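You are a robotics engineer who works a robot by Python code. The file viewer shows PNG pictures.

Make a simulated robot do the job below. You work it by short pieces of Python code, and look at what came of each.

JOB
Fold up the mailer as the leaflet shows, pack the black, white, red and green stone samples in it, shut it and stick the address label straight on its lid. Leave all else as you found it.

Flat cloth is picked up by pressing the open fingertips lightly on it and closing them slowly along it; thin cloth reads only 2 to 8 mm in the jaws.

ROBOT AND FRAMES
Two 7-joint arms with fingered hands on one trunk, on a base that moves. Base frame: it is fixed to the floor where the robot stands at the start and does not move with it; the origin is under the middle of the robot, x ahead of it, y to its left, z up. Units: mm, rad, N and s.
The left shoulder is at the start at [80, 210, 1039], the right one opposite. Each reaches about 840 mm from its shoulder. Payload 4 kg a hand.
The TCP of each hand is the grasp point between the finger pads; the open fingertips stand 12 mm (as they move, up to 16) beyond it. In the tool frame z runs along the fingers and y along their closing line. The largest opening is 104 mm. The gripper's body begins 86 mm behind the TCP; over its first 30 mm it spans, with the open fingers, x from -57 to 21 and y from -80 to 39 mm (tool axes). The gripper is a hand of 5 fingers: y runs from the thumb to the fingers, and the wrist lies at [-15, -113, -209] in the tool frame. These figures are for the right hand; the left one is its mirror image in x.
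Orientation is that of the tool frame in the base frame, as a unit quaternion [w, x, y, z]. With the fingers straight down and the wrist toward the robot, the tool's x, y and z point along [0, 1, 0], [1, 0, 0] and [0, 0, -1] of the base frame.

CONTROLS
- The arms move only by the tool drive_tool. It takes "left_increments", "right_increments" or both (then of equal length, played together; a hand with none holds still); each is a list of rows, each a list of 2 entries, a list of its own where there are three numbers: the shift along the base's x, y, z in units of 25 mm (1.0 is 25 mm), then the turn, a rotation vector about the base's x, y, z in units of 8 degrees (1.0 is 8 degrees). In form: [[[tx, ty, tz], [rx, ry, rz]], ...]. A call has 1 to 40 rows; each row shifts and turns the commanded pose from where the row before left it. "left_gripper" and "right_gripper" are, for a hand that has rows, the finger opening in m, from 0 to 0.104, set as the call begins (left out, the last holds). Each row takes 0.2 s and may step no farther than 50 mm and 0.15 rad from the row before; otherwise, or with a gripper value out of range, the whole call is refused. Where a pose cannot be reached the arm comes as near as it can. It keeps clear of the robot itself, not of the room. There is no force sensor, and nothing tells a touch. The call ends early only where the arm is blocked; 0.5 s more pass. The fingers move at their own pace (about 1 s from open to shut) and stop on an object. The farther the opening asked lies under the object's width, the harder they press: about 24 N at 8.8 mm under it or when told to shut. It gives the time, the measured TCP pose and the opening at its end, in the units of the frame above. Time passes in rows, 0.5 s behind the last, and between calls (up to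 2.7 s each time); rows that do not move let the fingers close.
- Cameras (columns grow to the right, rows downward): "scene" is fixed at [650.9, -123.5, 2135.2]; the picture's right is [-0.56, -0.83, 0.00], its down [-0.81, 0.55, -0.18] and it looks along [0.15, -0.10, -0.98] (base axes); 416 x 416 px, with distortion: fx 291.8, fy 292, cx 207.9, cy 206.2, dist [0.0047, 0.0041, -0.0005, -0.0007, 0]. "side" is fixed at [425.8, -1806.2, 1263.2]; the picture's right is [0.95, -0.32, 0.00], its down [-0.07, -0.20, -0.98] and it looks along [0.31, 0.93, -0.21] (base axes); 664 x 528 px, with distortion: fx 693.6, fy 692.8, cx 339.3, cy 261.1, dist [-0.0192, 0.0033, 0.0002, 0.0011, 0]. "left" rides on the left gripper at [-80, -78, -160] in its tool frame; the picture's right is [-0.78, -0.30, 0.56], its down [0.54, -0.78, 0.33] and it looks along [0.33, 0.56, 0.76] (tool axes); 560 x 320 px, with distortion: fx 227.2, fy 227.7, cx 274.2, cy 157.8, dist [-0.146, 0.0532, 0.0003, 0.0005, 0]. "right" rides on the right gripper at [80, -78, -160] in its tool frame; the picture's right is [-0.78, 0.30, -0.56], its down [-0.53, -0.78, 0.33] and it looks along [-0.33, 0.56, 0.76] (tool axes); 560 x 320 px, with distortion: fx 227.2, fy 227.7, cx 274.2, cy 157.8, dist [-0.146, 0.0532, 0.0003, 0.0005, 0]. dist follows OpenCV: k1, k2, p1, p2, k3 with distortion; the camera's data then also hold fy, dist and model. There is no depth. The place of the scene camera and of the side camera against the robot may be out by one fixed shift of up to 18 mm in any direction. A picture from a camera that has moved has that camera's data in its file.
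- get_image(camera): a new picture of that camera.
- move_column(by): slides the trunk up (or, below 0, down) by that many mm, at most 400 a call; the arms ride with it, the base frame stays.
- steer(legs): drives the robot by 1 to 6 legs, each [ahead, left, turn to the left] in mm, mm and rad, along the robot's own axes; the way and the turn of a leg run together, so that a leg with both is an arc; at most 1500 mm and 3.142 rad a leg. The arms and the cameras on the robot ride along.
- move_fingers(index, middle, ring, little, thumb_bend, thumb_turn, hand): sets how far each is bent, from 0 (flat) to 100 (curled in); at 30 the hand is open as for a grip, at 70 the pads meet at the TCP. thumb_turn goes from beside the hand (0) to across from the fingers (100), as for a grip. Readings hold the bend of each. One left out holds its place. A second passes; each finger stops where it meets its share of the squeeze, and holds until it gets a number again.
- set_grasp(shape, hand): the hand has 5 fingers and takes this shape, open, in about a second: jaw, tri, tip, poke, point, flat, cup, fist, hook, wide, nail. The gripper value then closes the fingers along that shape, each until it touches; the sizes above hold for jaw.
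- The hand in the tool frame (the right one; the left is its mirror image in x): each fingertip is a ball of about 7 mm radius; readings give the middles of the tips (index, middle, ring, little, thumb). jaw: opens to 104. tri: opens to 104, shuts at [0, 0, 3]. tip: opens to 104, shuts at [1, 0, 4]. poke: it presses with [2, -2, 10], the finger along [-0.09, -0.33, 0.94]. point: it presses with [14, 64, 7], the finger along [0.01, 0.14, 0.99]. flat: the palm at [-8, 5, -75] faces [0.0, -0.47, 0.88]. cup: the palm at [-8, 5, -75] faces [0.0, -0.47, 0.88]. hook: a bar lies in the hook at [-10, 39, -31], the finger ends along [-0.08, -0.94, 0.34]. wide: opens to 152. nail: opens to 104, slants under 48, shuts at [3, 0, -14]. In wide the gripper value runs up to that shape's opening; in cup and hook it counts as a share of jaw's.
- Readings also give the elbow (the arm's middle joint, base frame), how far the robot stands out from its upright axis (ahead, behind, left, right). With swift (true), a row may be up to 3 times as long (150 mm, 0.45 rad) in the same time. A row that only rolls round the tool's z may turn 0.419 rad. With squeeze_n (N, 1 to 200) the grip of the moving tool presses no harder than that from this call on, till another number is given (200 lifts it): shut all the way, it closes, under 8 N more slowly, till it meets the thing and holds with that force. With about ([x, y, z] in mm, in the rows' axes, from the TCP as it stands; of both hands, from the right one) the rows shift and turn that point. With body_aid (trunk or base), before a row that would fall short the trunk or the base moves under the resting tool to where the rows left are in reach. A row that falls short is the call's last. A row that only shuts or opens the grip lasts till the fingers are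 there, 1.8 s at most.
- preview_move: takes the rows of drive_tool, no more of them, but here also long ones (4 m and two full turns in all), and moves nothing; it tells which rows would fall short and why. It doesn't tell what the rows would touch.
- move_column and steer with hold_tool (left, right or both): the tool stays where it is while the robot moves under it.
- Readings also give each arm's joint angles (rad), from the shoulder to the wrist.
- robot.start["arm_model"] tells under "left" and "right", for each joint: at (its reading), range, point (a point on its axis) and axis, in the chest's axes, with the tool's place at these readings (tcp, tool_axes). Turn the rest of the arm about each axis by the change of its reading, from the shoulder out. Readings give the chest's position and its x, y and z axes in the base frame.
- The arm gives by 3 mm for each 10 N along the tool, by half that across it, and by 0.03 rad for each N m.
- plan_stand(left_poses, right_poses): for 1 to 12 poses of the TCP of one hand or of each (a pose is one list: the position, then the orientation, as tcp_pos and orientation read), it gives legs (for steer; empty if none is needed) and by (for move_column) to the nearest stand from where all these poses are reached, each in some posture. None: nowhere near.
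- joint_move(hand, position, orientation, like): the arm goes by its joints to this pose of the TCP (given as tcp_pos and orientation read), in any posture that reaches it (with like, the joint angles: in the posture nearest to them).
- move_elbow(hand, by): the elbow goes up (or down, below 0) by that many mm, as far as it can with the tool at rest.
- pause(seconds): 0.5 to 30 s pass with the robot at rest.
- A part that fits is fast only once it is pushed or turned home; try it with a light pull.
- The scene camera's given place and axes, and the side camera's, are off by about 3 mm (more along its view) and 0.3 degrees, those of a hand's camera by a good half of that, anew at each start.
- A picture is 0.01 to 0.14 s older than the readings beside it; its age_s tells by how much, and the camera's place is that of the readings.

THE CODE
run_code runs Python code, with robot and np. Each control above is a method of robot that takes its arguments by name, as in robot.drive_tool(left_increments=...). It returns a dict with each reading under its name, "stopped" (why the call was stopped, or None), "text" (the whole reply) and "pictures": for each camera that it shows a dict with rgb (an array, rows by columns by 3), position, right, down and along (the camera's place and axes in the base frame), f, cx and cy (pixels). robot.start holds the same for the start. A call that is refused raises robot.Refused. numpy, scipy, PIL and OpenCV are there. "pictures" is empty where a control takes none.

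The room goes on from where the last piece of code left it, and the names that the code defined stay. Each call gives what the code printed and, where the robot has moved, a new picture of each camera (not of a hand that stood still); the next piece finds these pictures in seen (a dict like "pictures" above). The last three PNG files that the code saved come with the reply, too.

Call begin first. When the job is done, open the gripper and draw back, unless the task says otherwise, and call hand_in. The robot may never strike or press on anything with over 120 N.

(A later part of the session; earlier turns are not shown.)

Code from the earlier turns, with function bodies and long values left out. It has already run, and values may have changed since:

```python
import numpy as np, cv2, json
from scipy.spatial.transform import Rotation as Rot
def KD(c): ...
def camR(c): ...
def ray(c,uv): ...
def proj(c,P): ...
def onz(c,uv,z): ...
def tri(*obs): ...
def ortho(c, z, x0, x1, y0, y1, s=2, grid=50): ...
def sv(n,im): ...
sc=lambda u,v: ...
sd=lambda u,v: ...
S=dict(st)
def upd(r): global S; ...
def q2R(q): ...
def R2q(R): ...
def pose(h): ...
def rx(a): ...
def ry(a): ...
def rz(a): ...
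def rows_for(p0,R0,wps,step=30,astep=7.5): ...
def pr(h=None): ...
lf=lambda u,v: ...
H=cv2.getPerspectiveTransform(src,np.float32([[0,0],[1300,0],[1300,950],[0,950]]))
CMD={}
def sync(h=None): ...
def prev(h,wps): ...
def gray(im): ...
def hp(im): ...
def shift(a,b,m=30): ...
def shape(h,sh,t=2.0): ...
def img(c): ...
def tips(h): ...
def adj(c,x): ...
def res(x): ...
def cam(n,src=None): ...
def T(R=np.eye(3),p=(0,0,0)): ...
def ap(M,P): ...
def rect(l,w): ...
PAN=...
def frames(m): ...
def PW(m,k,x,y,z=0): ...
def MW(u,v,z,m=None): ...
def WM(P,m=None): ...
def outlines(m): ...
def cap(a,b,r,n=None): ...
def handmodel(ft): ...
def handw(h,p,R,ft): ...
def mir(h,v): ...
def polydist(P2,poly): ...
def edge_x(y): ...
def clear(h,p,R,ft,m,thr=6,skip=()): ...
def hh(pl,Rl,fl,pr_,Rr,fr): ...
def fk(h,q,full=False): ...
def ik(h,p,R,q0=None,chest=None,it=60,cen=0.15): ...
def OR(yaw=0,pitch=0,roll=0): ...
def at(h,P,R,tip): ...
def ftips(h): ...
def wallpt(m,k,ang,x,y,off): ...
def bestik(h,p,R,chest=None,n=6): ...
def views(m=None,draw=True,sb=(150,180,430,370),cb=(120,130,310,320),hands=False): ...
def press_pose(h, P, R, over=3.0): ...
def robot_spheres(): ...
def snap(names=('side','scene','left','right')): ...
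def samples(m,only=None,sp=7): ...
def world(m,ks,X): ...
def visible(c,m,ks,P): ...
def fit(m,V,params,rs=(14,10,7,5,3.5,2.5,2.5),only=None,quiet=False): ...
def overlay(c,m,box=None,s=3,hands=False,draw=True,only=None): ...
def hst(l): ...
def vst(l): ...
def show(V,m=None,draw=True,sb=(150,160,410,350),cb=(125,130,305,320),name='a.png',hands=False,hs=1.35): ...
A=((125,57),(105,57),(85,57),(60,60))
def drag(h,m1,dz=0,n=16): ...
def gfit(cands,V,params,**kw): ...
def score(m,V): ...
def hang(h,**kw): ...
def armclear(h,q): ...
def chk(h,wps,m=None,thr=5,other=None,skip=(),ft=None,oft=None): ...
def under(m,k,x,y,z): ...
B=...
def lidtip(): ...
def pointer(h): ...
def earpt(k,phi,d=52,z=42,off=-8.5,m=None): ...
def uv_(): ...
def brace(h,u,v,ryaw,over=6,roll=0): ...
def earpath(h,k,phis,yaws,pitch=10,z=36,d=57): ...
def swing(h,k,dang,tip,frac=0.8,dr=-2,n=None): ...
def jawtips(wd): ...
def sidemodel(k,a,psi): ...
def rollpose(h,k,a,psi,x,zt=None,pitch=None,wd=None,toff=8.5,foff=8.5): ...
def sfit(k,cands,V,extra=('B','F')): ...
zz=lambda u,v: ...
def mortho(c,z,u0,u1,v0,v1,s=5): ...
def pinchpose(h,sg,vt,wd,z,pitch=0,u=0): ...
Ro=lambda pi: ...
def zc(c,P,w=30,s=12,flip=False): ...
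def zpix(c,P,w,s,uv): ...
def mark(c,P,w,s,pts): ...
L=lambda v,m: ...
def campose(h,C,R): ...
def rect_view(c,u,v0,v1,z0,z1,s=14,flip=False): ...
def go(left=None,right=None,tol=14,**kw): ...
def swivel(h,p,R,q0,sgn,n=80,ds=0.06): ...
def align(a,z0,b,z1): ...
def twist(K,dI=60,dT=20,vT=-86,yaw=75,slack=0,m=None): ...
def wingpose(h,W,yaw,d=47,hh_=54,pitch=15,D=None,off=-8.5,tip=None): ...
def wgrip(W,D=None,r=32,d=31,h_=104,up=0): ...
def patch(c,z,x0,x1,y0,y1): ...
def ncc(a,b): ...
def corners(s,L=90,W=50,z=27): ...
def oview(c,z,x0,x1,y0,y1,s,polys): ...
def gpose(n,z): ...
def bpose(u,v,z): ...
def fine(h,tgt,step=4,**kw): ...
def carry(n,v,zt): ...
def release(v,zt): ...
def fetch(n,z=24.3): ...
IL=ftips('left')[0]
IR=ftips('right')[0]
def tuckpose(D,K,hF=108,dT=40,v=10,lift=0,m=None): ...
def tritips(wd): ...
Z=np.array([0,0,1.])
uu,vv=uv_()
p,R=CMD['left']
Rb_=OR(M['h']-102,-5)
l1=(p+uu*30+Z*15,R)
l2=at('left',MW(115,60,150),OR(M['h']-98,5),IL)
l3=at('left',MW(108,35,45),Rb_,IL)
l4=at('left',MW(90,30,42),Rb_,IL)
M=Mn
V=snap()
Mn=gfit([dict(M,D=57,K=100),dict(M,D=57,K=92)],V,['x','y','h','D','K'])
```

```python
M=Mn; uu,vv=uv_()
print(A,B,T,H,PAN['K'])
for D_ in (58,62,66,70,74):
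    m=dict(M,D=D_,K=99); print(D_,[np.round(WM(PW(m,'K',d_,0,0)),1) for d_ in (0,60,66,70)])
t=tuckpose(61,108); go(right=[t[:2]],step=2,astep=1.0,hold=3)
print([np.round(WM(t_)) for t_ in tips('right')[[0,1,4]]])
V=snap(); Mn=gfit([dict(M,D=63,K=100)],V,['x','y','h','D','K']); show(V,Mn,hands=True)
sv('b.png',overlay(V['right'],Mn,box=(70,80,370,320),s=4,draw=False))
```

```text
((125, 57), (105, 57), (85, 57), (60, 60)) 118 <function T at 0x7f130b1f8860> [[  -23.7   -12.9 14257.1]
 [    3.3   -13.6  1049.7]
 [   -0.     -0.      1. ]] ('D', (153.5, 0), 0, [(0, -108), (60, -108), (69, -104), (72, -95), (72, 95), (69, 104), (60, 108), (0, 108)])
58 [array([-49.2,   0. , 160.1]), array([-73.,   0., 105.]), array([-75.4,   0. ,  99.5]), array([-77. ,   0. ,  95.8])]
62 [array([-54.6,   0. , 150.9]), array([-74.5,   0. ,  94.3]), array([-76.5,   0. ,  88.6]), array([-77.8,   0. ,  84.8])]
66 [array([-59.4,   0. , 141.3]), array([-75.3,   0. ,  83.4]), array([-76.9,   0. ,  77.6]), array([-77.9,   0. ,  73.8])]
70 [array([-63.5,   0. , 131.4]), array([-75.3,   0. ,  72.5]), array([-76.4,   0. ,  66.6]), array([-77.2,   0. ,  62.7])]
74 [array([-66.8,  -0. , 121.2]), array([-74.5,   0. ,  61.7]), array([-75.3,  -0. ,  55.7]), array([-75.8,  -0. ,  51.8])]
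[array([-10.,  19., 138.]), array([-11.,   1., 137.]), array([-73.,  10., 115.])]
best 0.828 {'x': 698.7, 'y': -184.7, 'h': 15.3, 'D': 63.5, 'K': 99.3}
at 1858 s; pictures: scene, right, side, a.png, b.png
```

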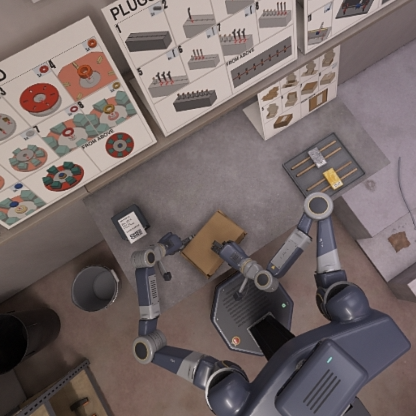

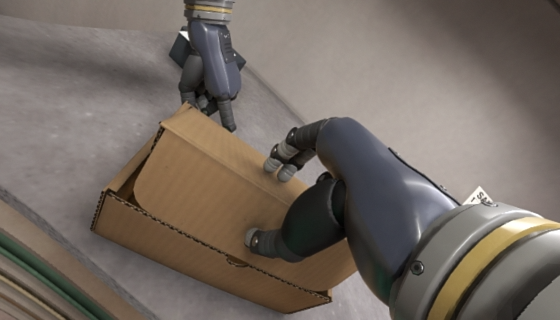

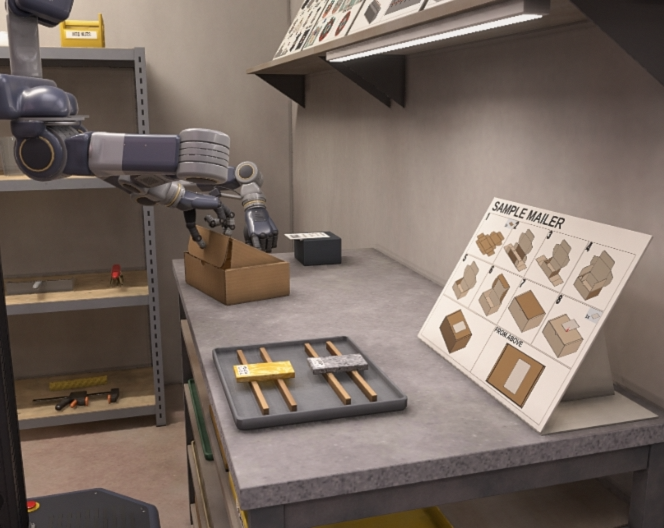

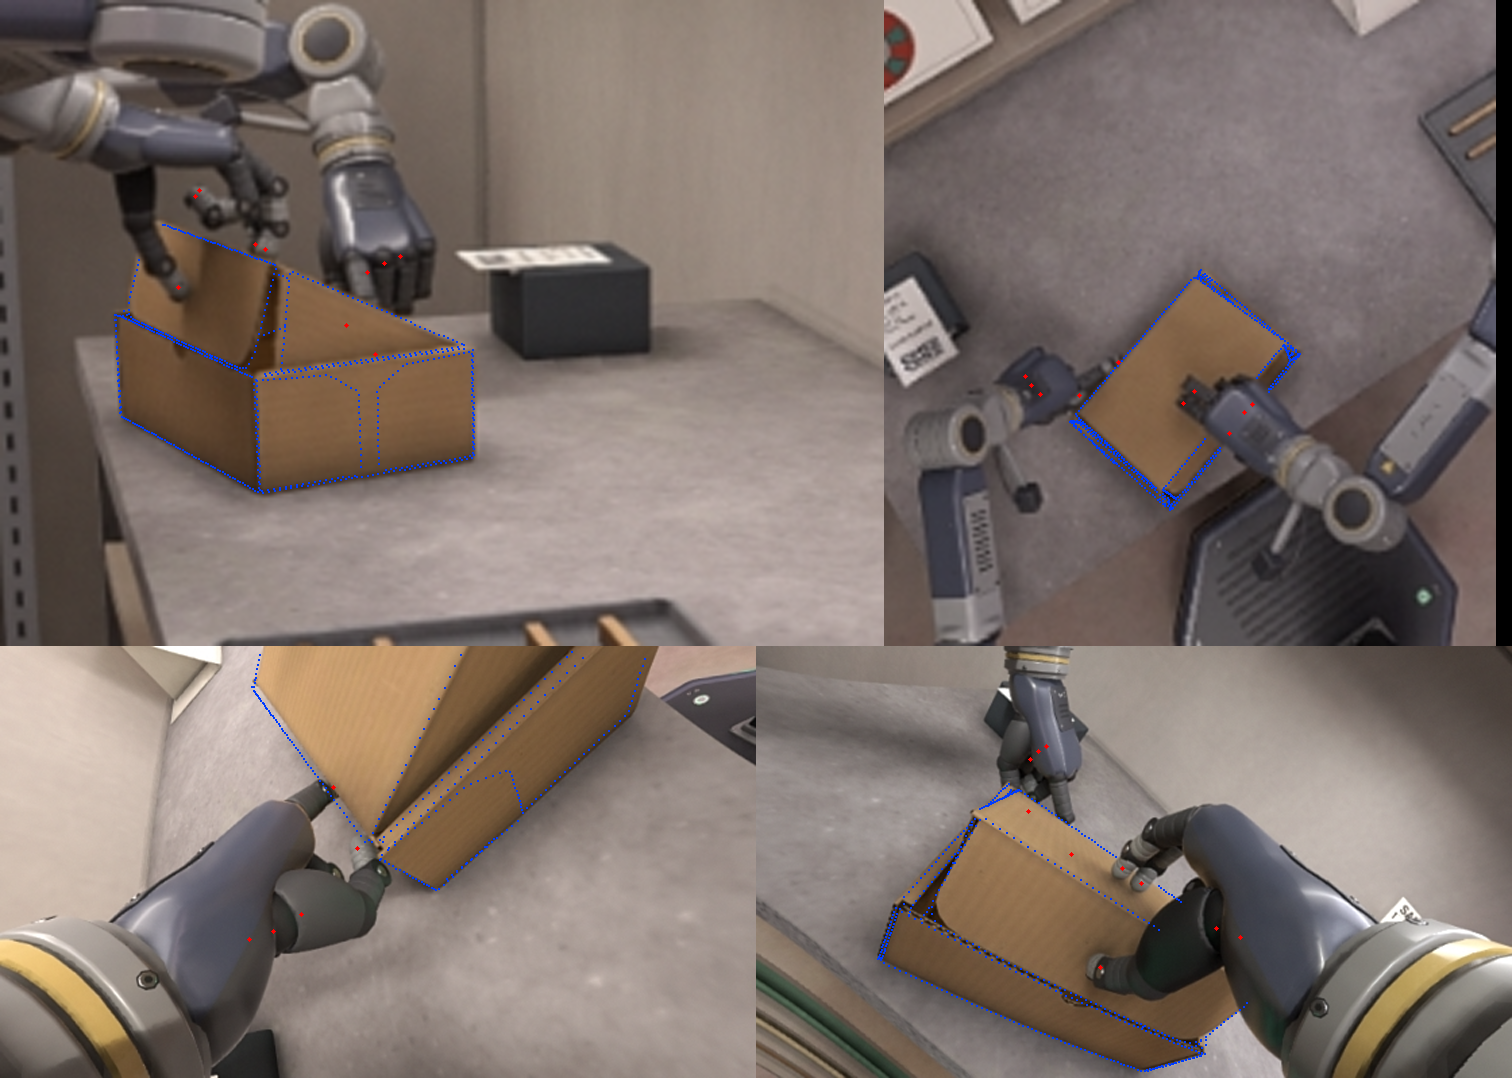

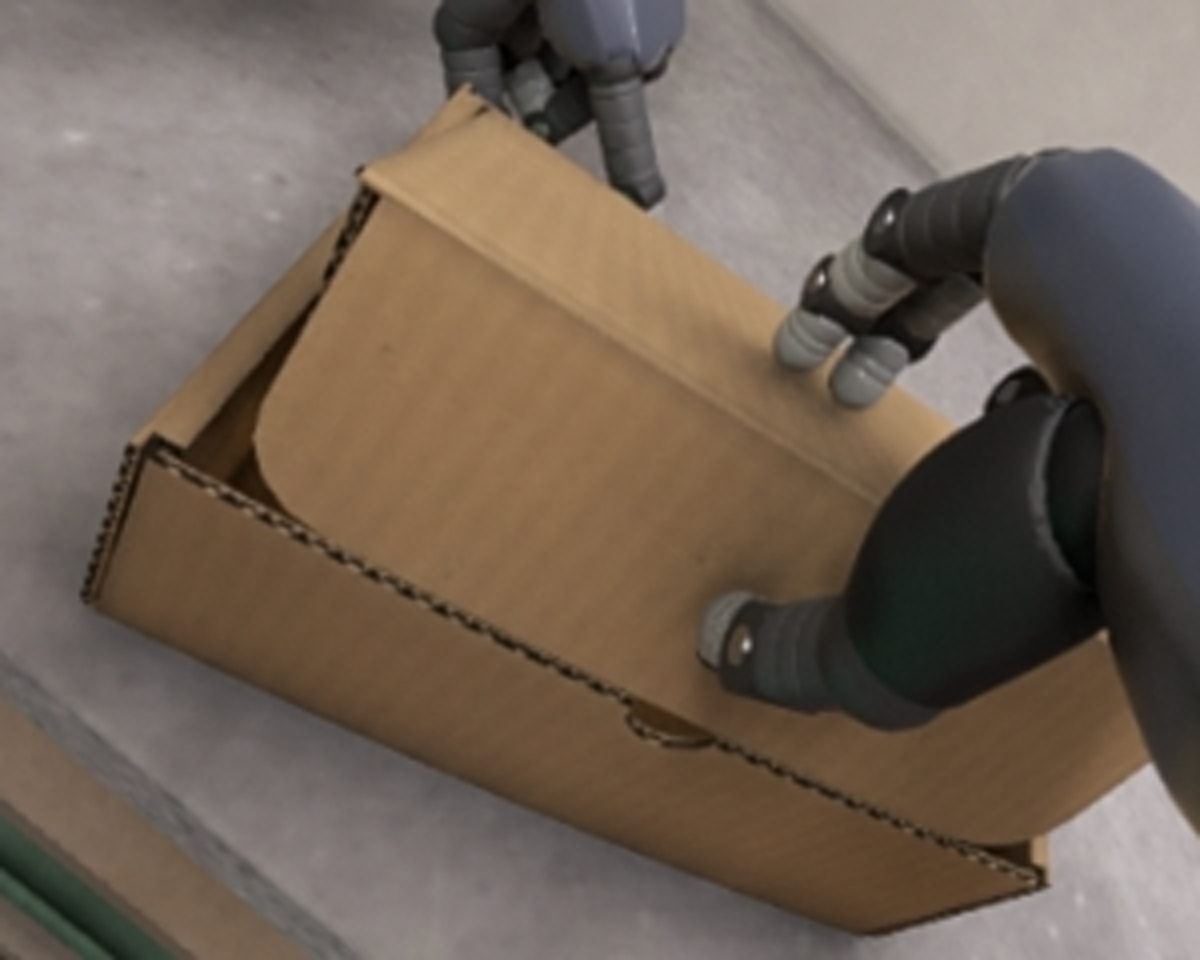

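```python
M=Mn; uu,vv=uv_()
def hinge_rot(h,dd,n=None):
    c=PW(M,'D',0,0,0); p,R=CMD[h]; n=n or int(abs(dd)/0.8)+1
    out=[]
    for i in range(1,n+1):
        Q=Rot.from_rotvec(-vv*np.radians(dd*i/n)).as_matrix(); out.append((c+Q@(p-c),Q@R,1))
    return out
w=hinge_rot('right',7)
print(WM(w[-1][0]),WM(CMD['right'][0]))
print(prev('right',[w[-1][:2]]))
```

```text
[-49.5   9.2 115.2] [-44.    9.2 130.8]
every row is in reach
right fingertips at the last pose, as now bent (base frame): [[676.0, -172.0, 977.0], [680.0, -190.0, 977.0], [624.0, -222.0, 1012.0], [624.0, -235.0, 1017.0], [621.0, -197.0, 946.0]]
at 1858 s; pictures: scene, side
```

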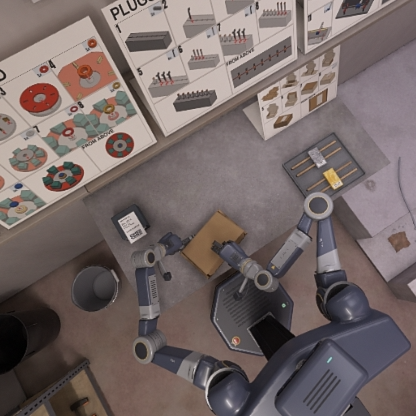

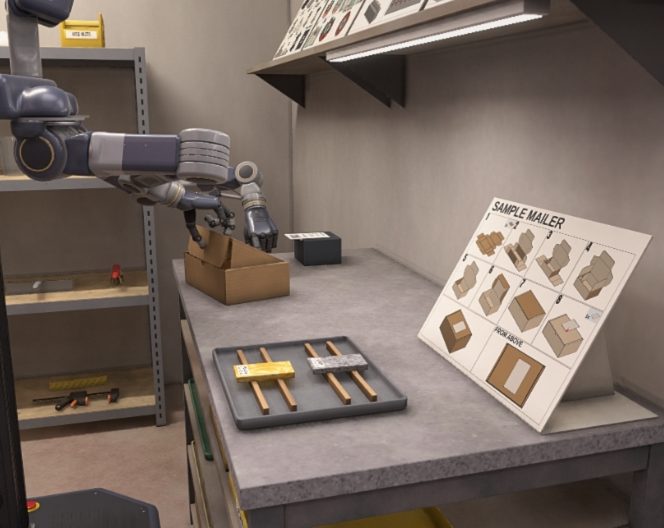

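```python
go(right=w,hold=3)
print([np.round(WM(t_)) for t_ in tips('right')[[0,1,4]]]); pr('right')
V=snap(); Mn=gfit([dict(M,D=70,K=99)],V,['x','y','h','D','K']); show(V,Mn,hands=True)
sv('b.png',overlay(V['right'],Mn,box=(70,80,370,320),s=4,draw=False))
```

```text
right err [-1.2 -0.5  5.4] 0.3
[array([-18.,  19., 133.]), array([-17.,   0., 134.]), array([-78.,   8., 103.])]
right tcp [ 647.3 -189.3  971.6] z [0.44, 0.13, -0.89] y [0.85, 0.24, 0.46] w 53.8 elb [590.3, -519.8, 1170.9] q [0.39, 1.45, -2.02, 2.28, 0.06, -1.57, 1.85]
t 1860.9
best 0.849 {'x': 699.0, 'y': -184.7, 'h': 15.1, 'D': 64.0, 'K': 100.4}
at 1861 s; pictures: scene, right, side, a.png, b.png
```

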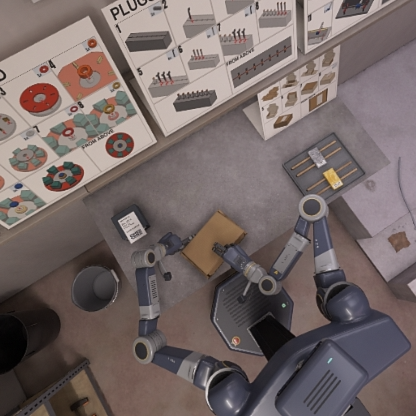

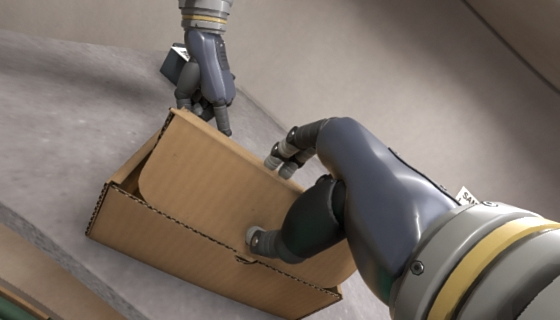

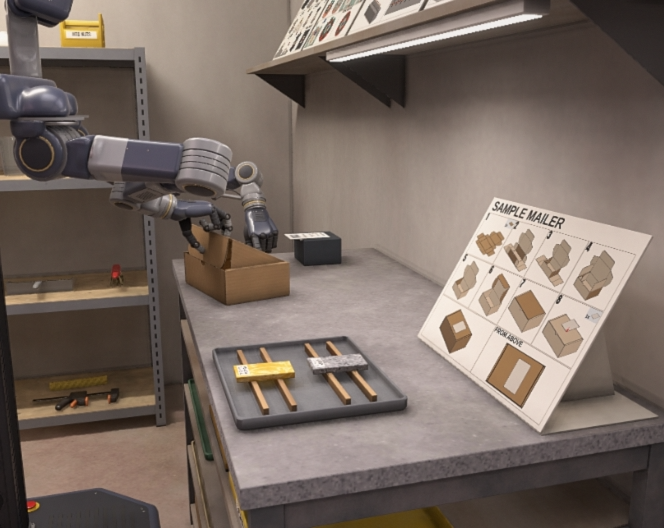

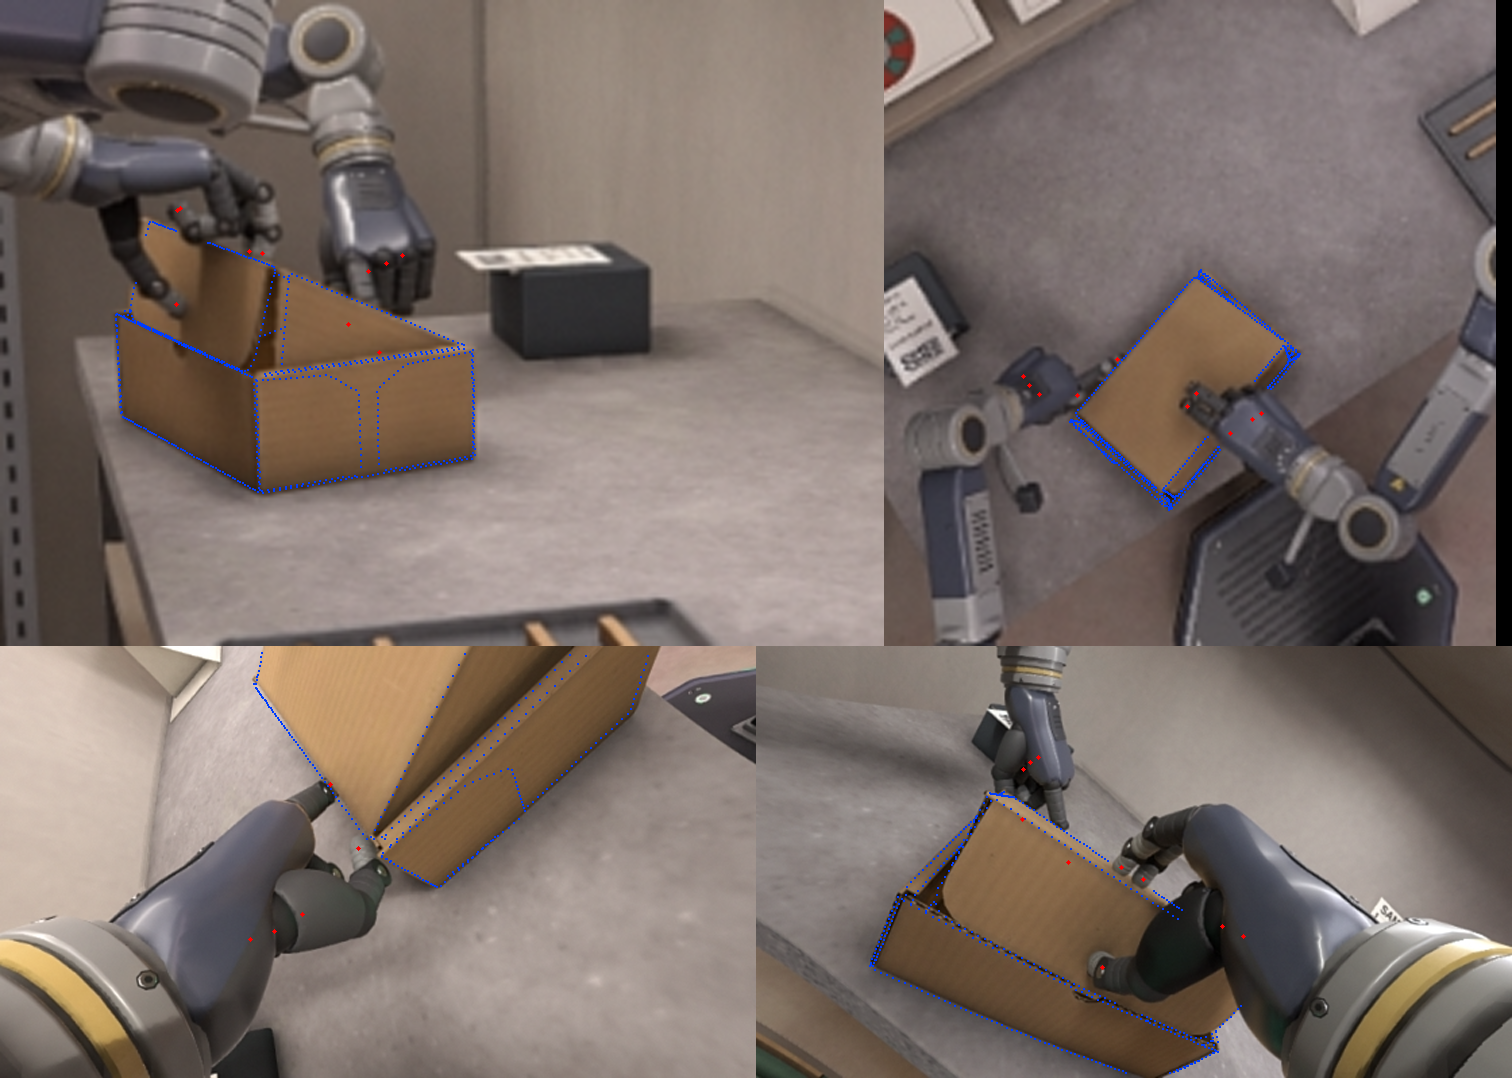

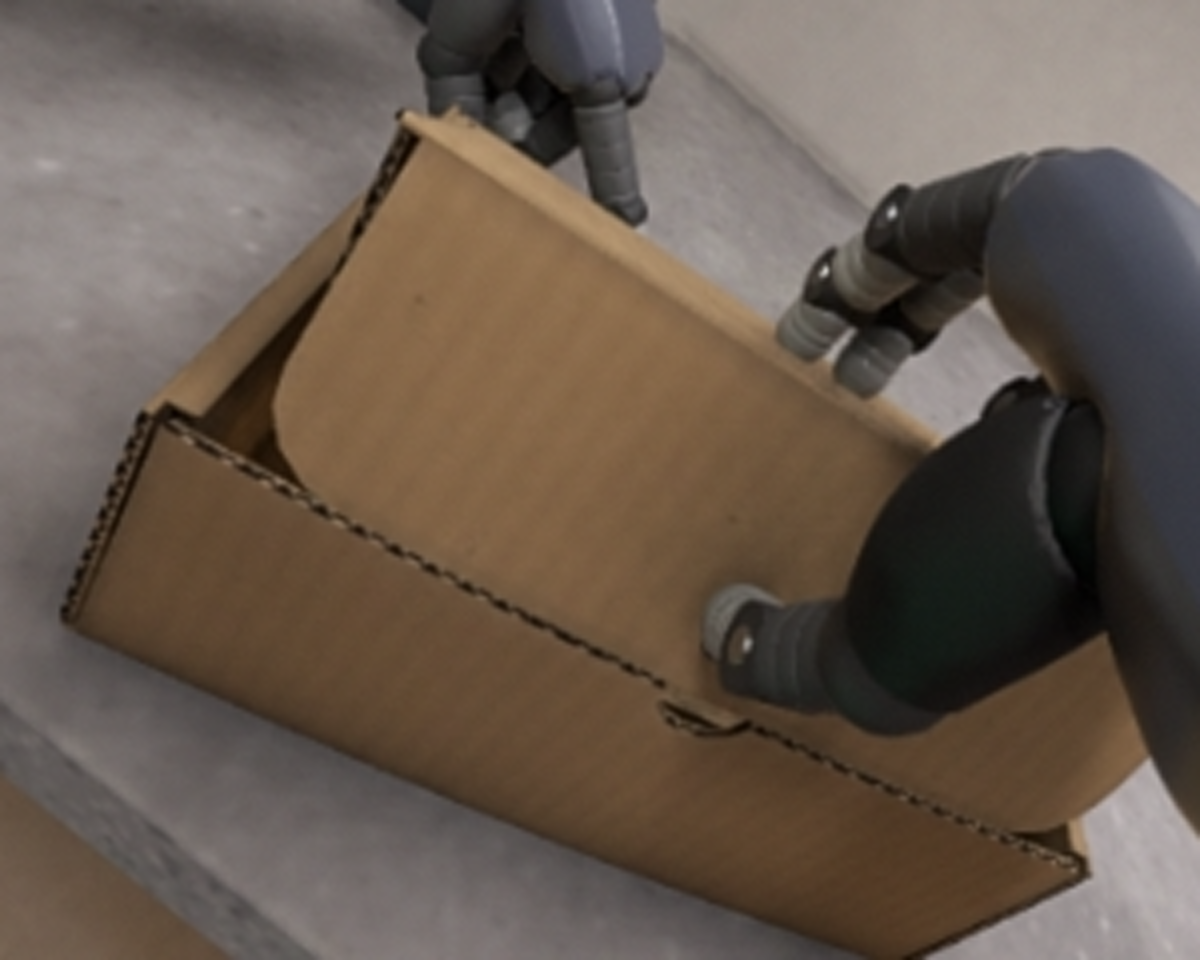

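```python
M=Mn
for k in ('WL','WR','F','D','B','L2','L3','FL'): print(k,PAN[k])
m=M
print('tuck tip',[np.round(WM(PW(m,'K',72,0,z_)),1) for z_ in (-1.5,0,1.5)],'front top',[np.round(WM(PW(m,'F',PAN['F'][3][1][0],0,z_)),1) for z_ in (-1.5,0,1.5)])
print('cam',WM(V['right']['position']))
a=overlay(V['side'],M,box=(180,215,250,285),s=12,draw=False)
b=overlay(V['right'],M,box=(200,215,290,285),s=12,draw=False)
sv('a.png',hst([a,b]))
a=overlay(V['right'],M,box=(90,100,190,230),s=7,draw=False);b=overlay(V['right'],M,box=(290,240,360,320),s=11,draw=False)
sv('b.png',hst([a,b]))
```

```text
WL ('D', (0, 112), 90, [(0, -1), (14, -4), (30, -13), (45, -30), (58, -49), (67, -66), (67, -122), (0, -145)])
WR ('D', (0, -112), -90, [(0, 1), (14, 4), (30, 13), (45, 30), (58, 49), (67, 66), (67, 122), (0, 145)])
F ('base', (-80.0, 0), 180, [(0, -121), (77, -121), (77, 121), (0, 121)])
D ('B', (77, 0), 0, [(0, -112), (153.5, -112), (153.5, 112), (0, 112)])
B ('base', (80.0, 0), 0, [(0, -121), (77, -121), (77, 121), (0, 121)])
L2 ('L', (78, 0), 0, [(0, -75), (6, -75), (6, 75), (0, 75)])
L3 ('L2', (6, 0), 0, [(0, -73.5), (76, -73.5), (76, 73.5), (0, 73.5)])
FL ('F', (0, -121), -90, [(0, 1), (70, 1), (73, 4), (73, 58), (52, 72), (0, 75)])
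tuck tip [array([-78.3,  -0. ,  77.4]), array([-76.9,   0. ,  77. ]), array([-75.5,  -0. ,  76.6])] front top [array([-82.4,  -0. ,  78. ]), array([-80.9,   0. ,  78. ]), array([-79.4,  -0. ,  78. ])]
cam [-194.2   87.5  227.3]
at 1861 s; pictures: a.png, b.png
```

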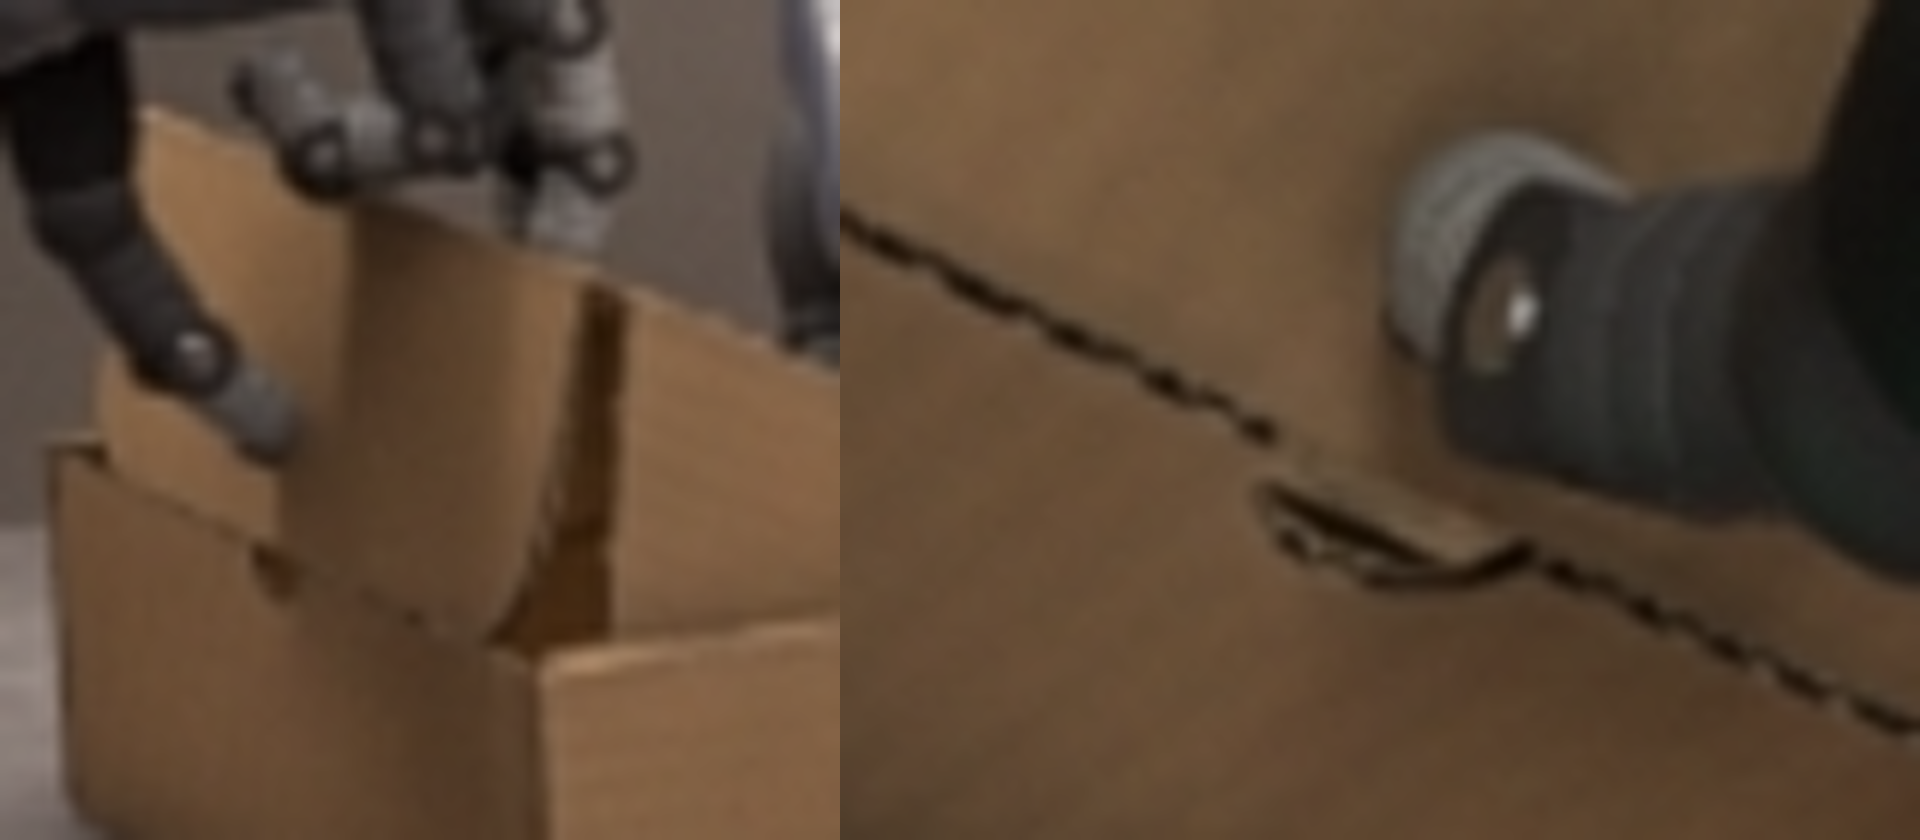

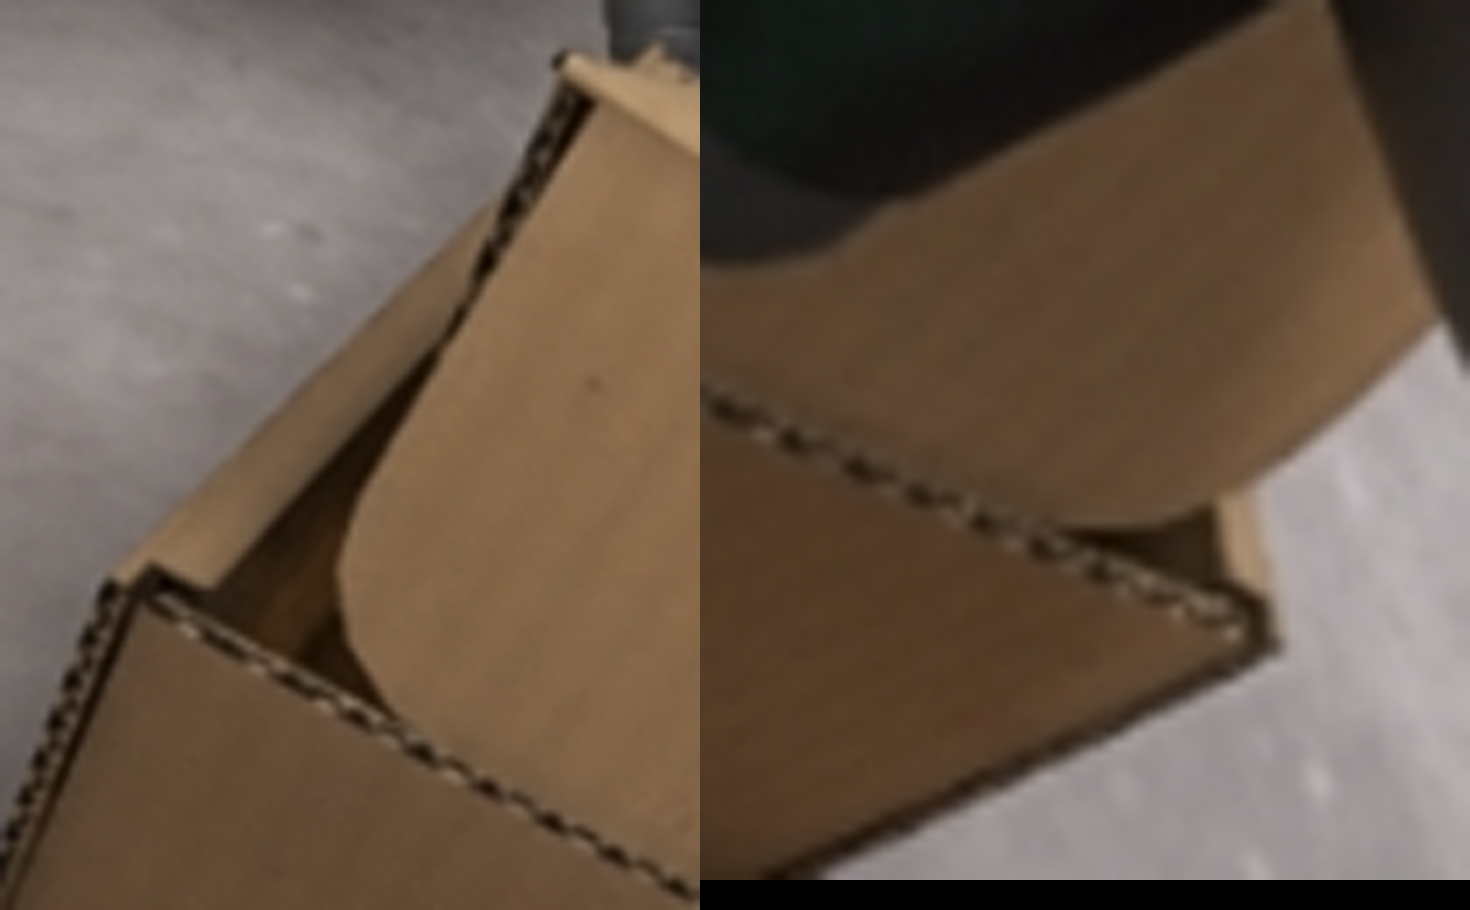

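```python
uu,vv=uv_()
go(right=hinge_rot('right',-9),hold=2)
print([np.round(WM(t_)) for t_ in tips('right')[[0,1,4]]])
p,R=CMD['right']
go(right=[(p+uu*4+Z*0.5,R)],step=1,right_gripper=0.046,hold=4,squeeze_n=30)
print([np.round(WM(t_)) for t_ in tips('right')[[0,1,4]]],S['right_grip_width'], np.round(WM(tips('left')[0])))
V=snap(); Mn=gfit([dict(M,D=62,K=105)],V,['x','y','h','D','K']); show(V,Mn,hands=True)
sv('b.png',overlay(V['right'],Mn,box=(70,80,370,320),s=4,draw=False))
```

```text
right err [-1.5 -0.4 -1.3] 0.3
[array([-11.,  19., 140.]), array([-11.,   0., 140.]), array([-76.,  10., 120.])]
[array([-10.,  17., 141.]), array([-11.,   1., 143.]), array([-70.,  10., 123.])] 47.5 [86. 33. 42.]
best 0.852 {'x': 698.9, 'y': -184.7, 'h': 15.3, 'D': 59.1, 'K': 107.2}
at 1866 s; pictures: scene, right, left, side, a.png, b.png
```

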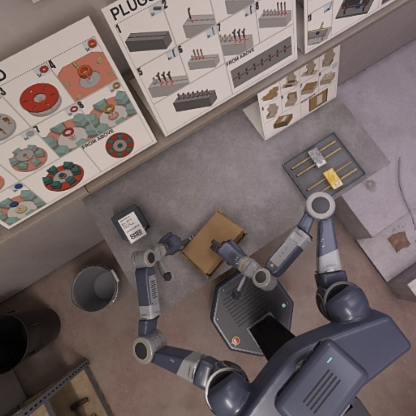

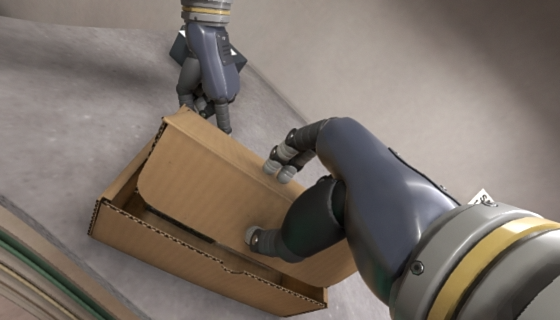

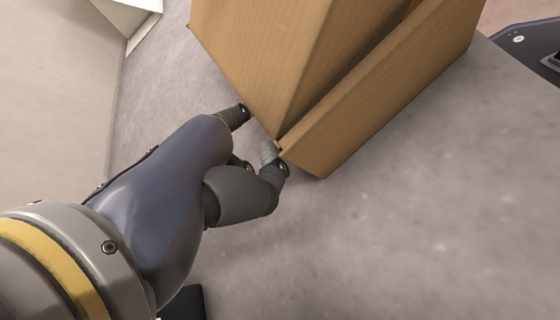

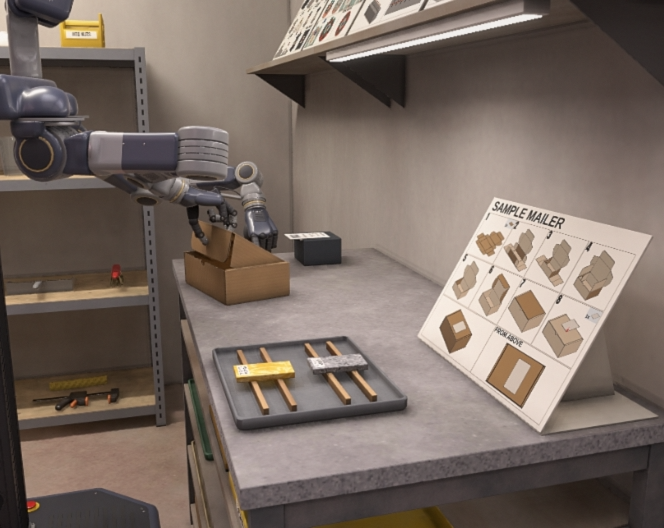

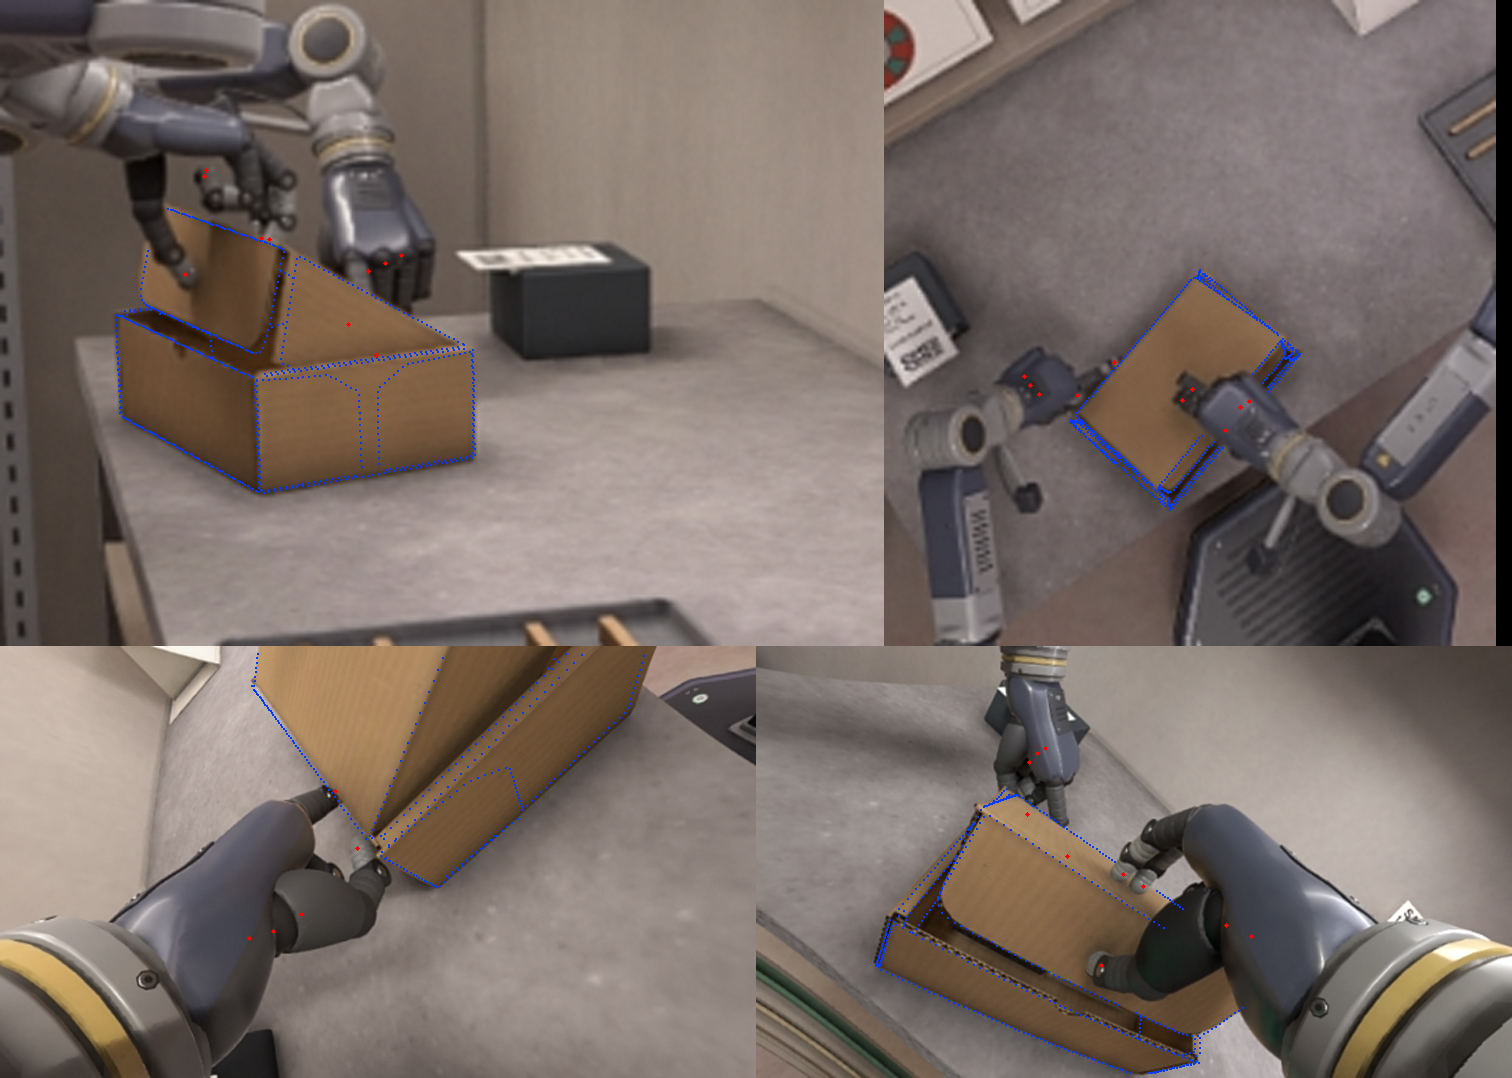

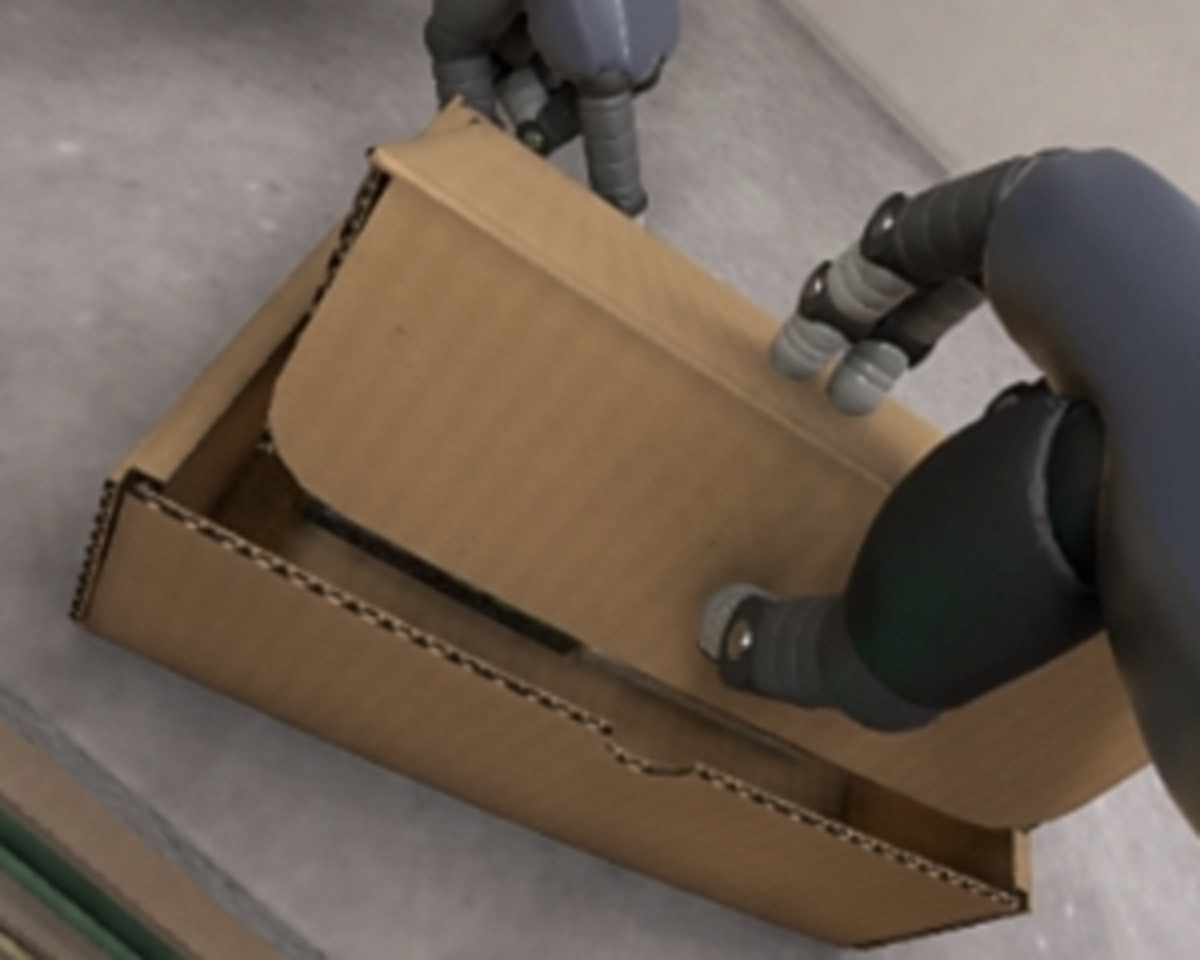

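```python
M=Mn; uu,vv=uv_()
go(right=hinge_rot('right',10),hold=3)
print([np.round(WM(t_)) for t_ in tips('right')[[0,1,4]]]); pr('right')
V=snap(); Mn=gfit([dict(M,D=69,K=106)],V,['x','y','h','D','K']); show(V,Mn,hands=True)
sv('b.png',overlay(V['right'],Mn,box=(70,80,370,320),s=4,draw=False))
```

```text
[array([-20.,  18., 126.]), array([-18.,   1., 126.]), array([-74.,   9.,  97.])]
right tcp [ 651.7 -188.9  965.9] z [0.45, 0.12, -0.88] y [0.85, 0.24, 0.47] w 47.8 elb [587.9, -518.8, 1168.9] q [0.39, 1.44, -2.06, 2.26, 0.02, -1.56, 1.87]
t 1870.2
best 0.849 {'x': 699.5, 'y': -184.2, 'h': 15.2, 'D': 69.2, 'K': 108.7}
at 1870 s; pictures: scene, right, left, side, a.png, b.png
```

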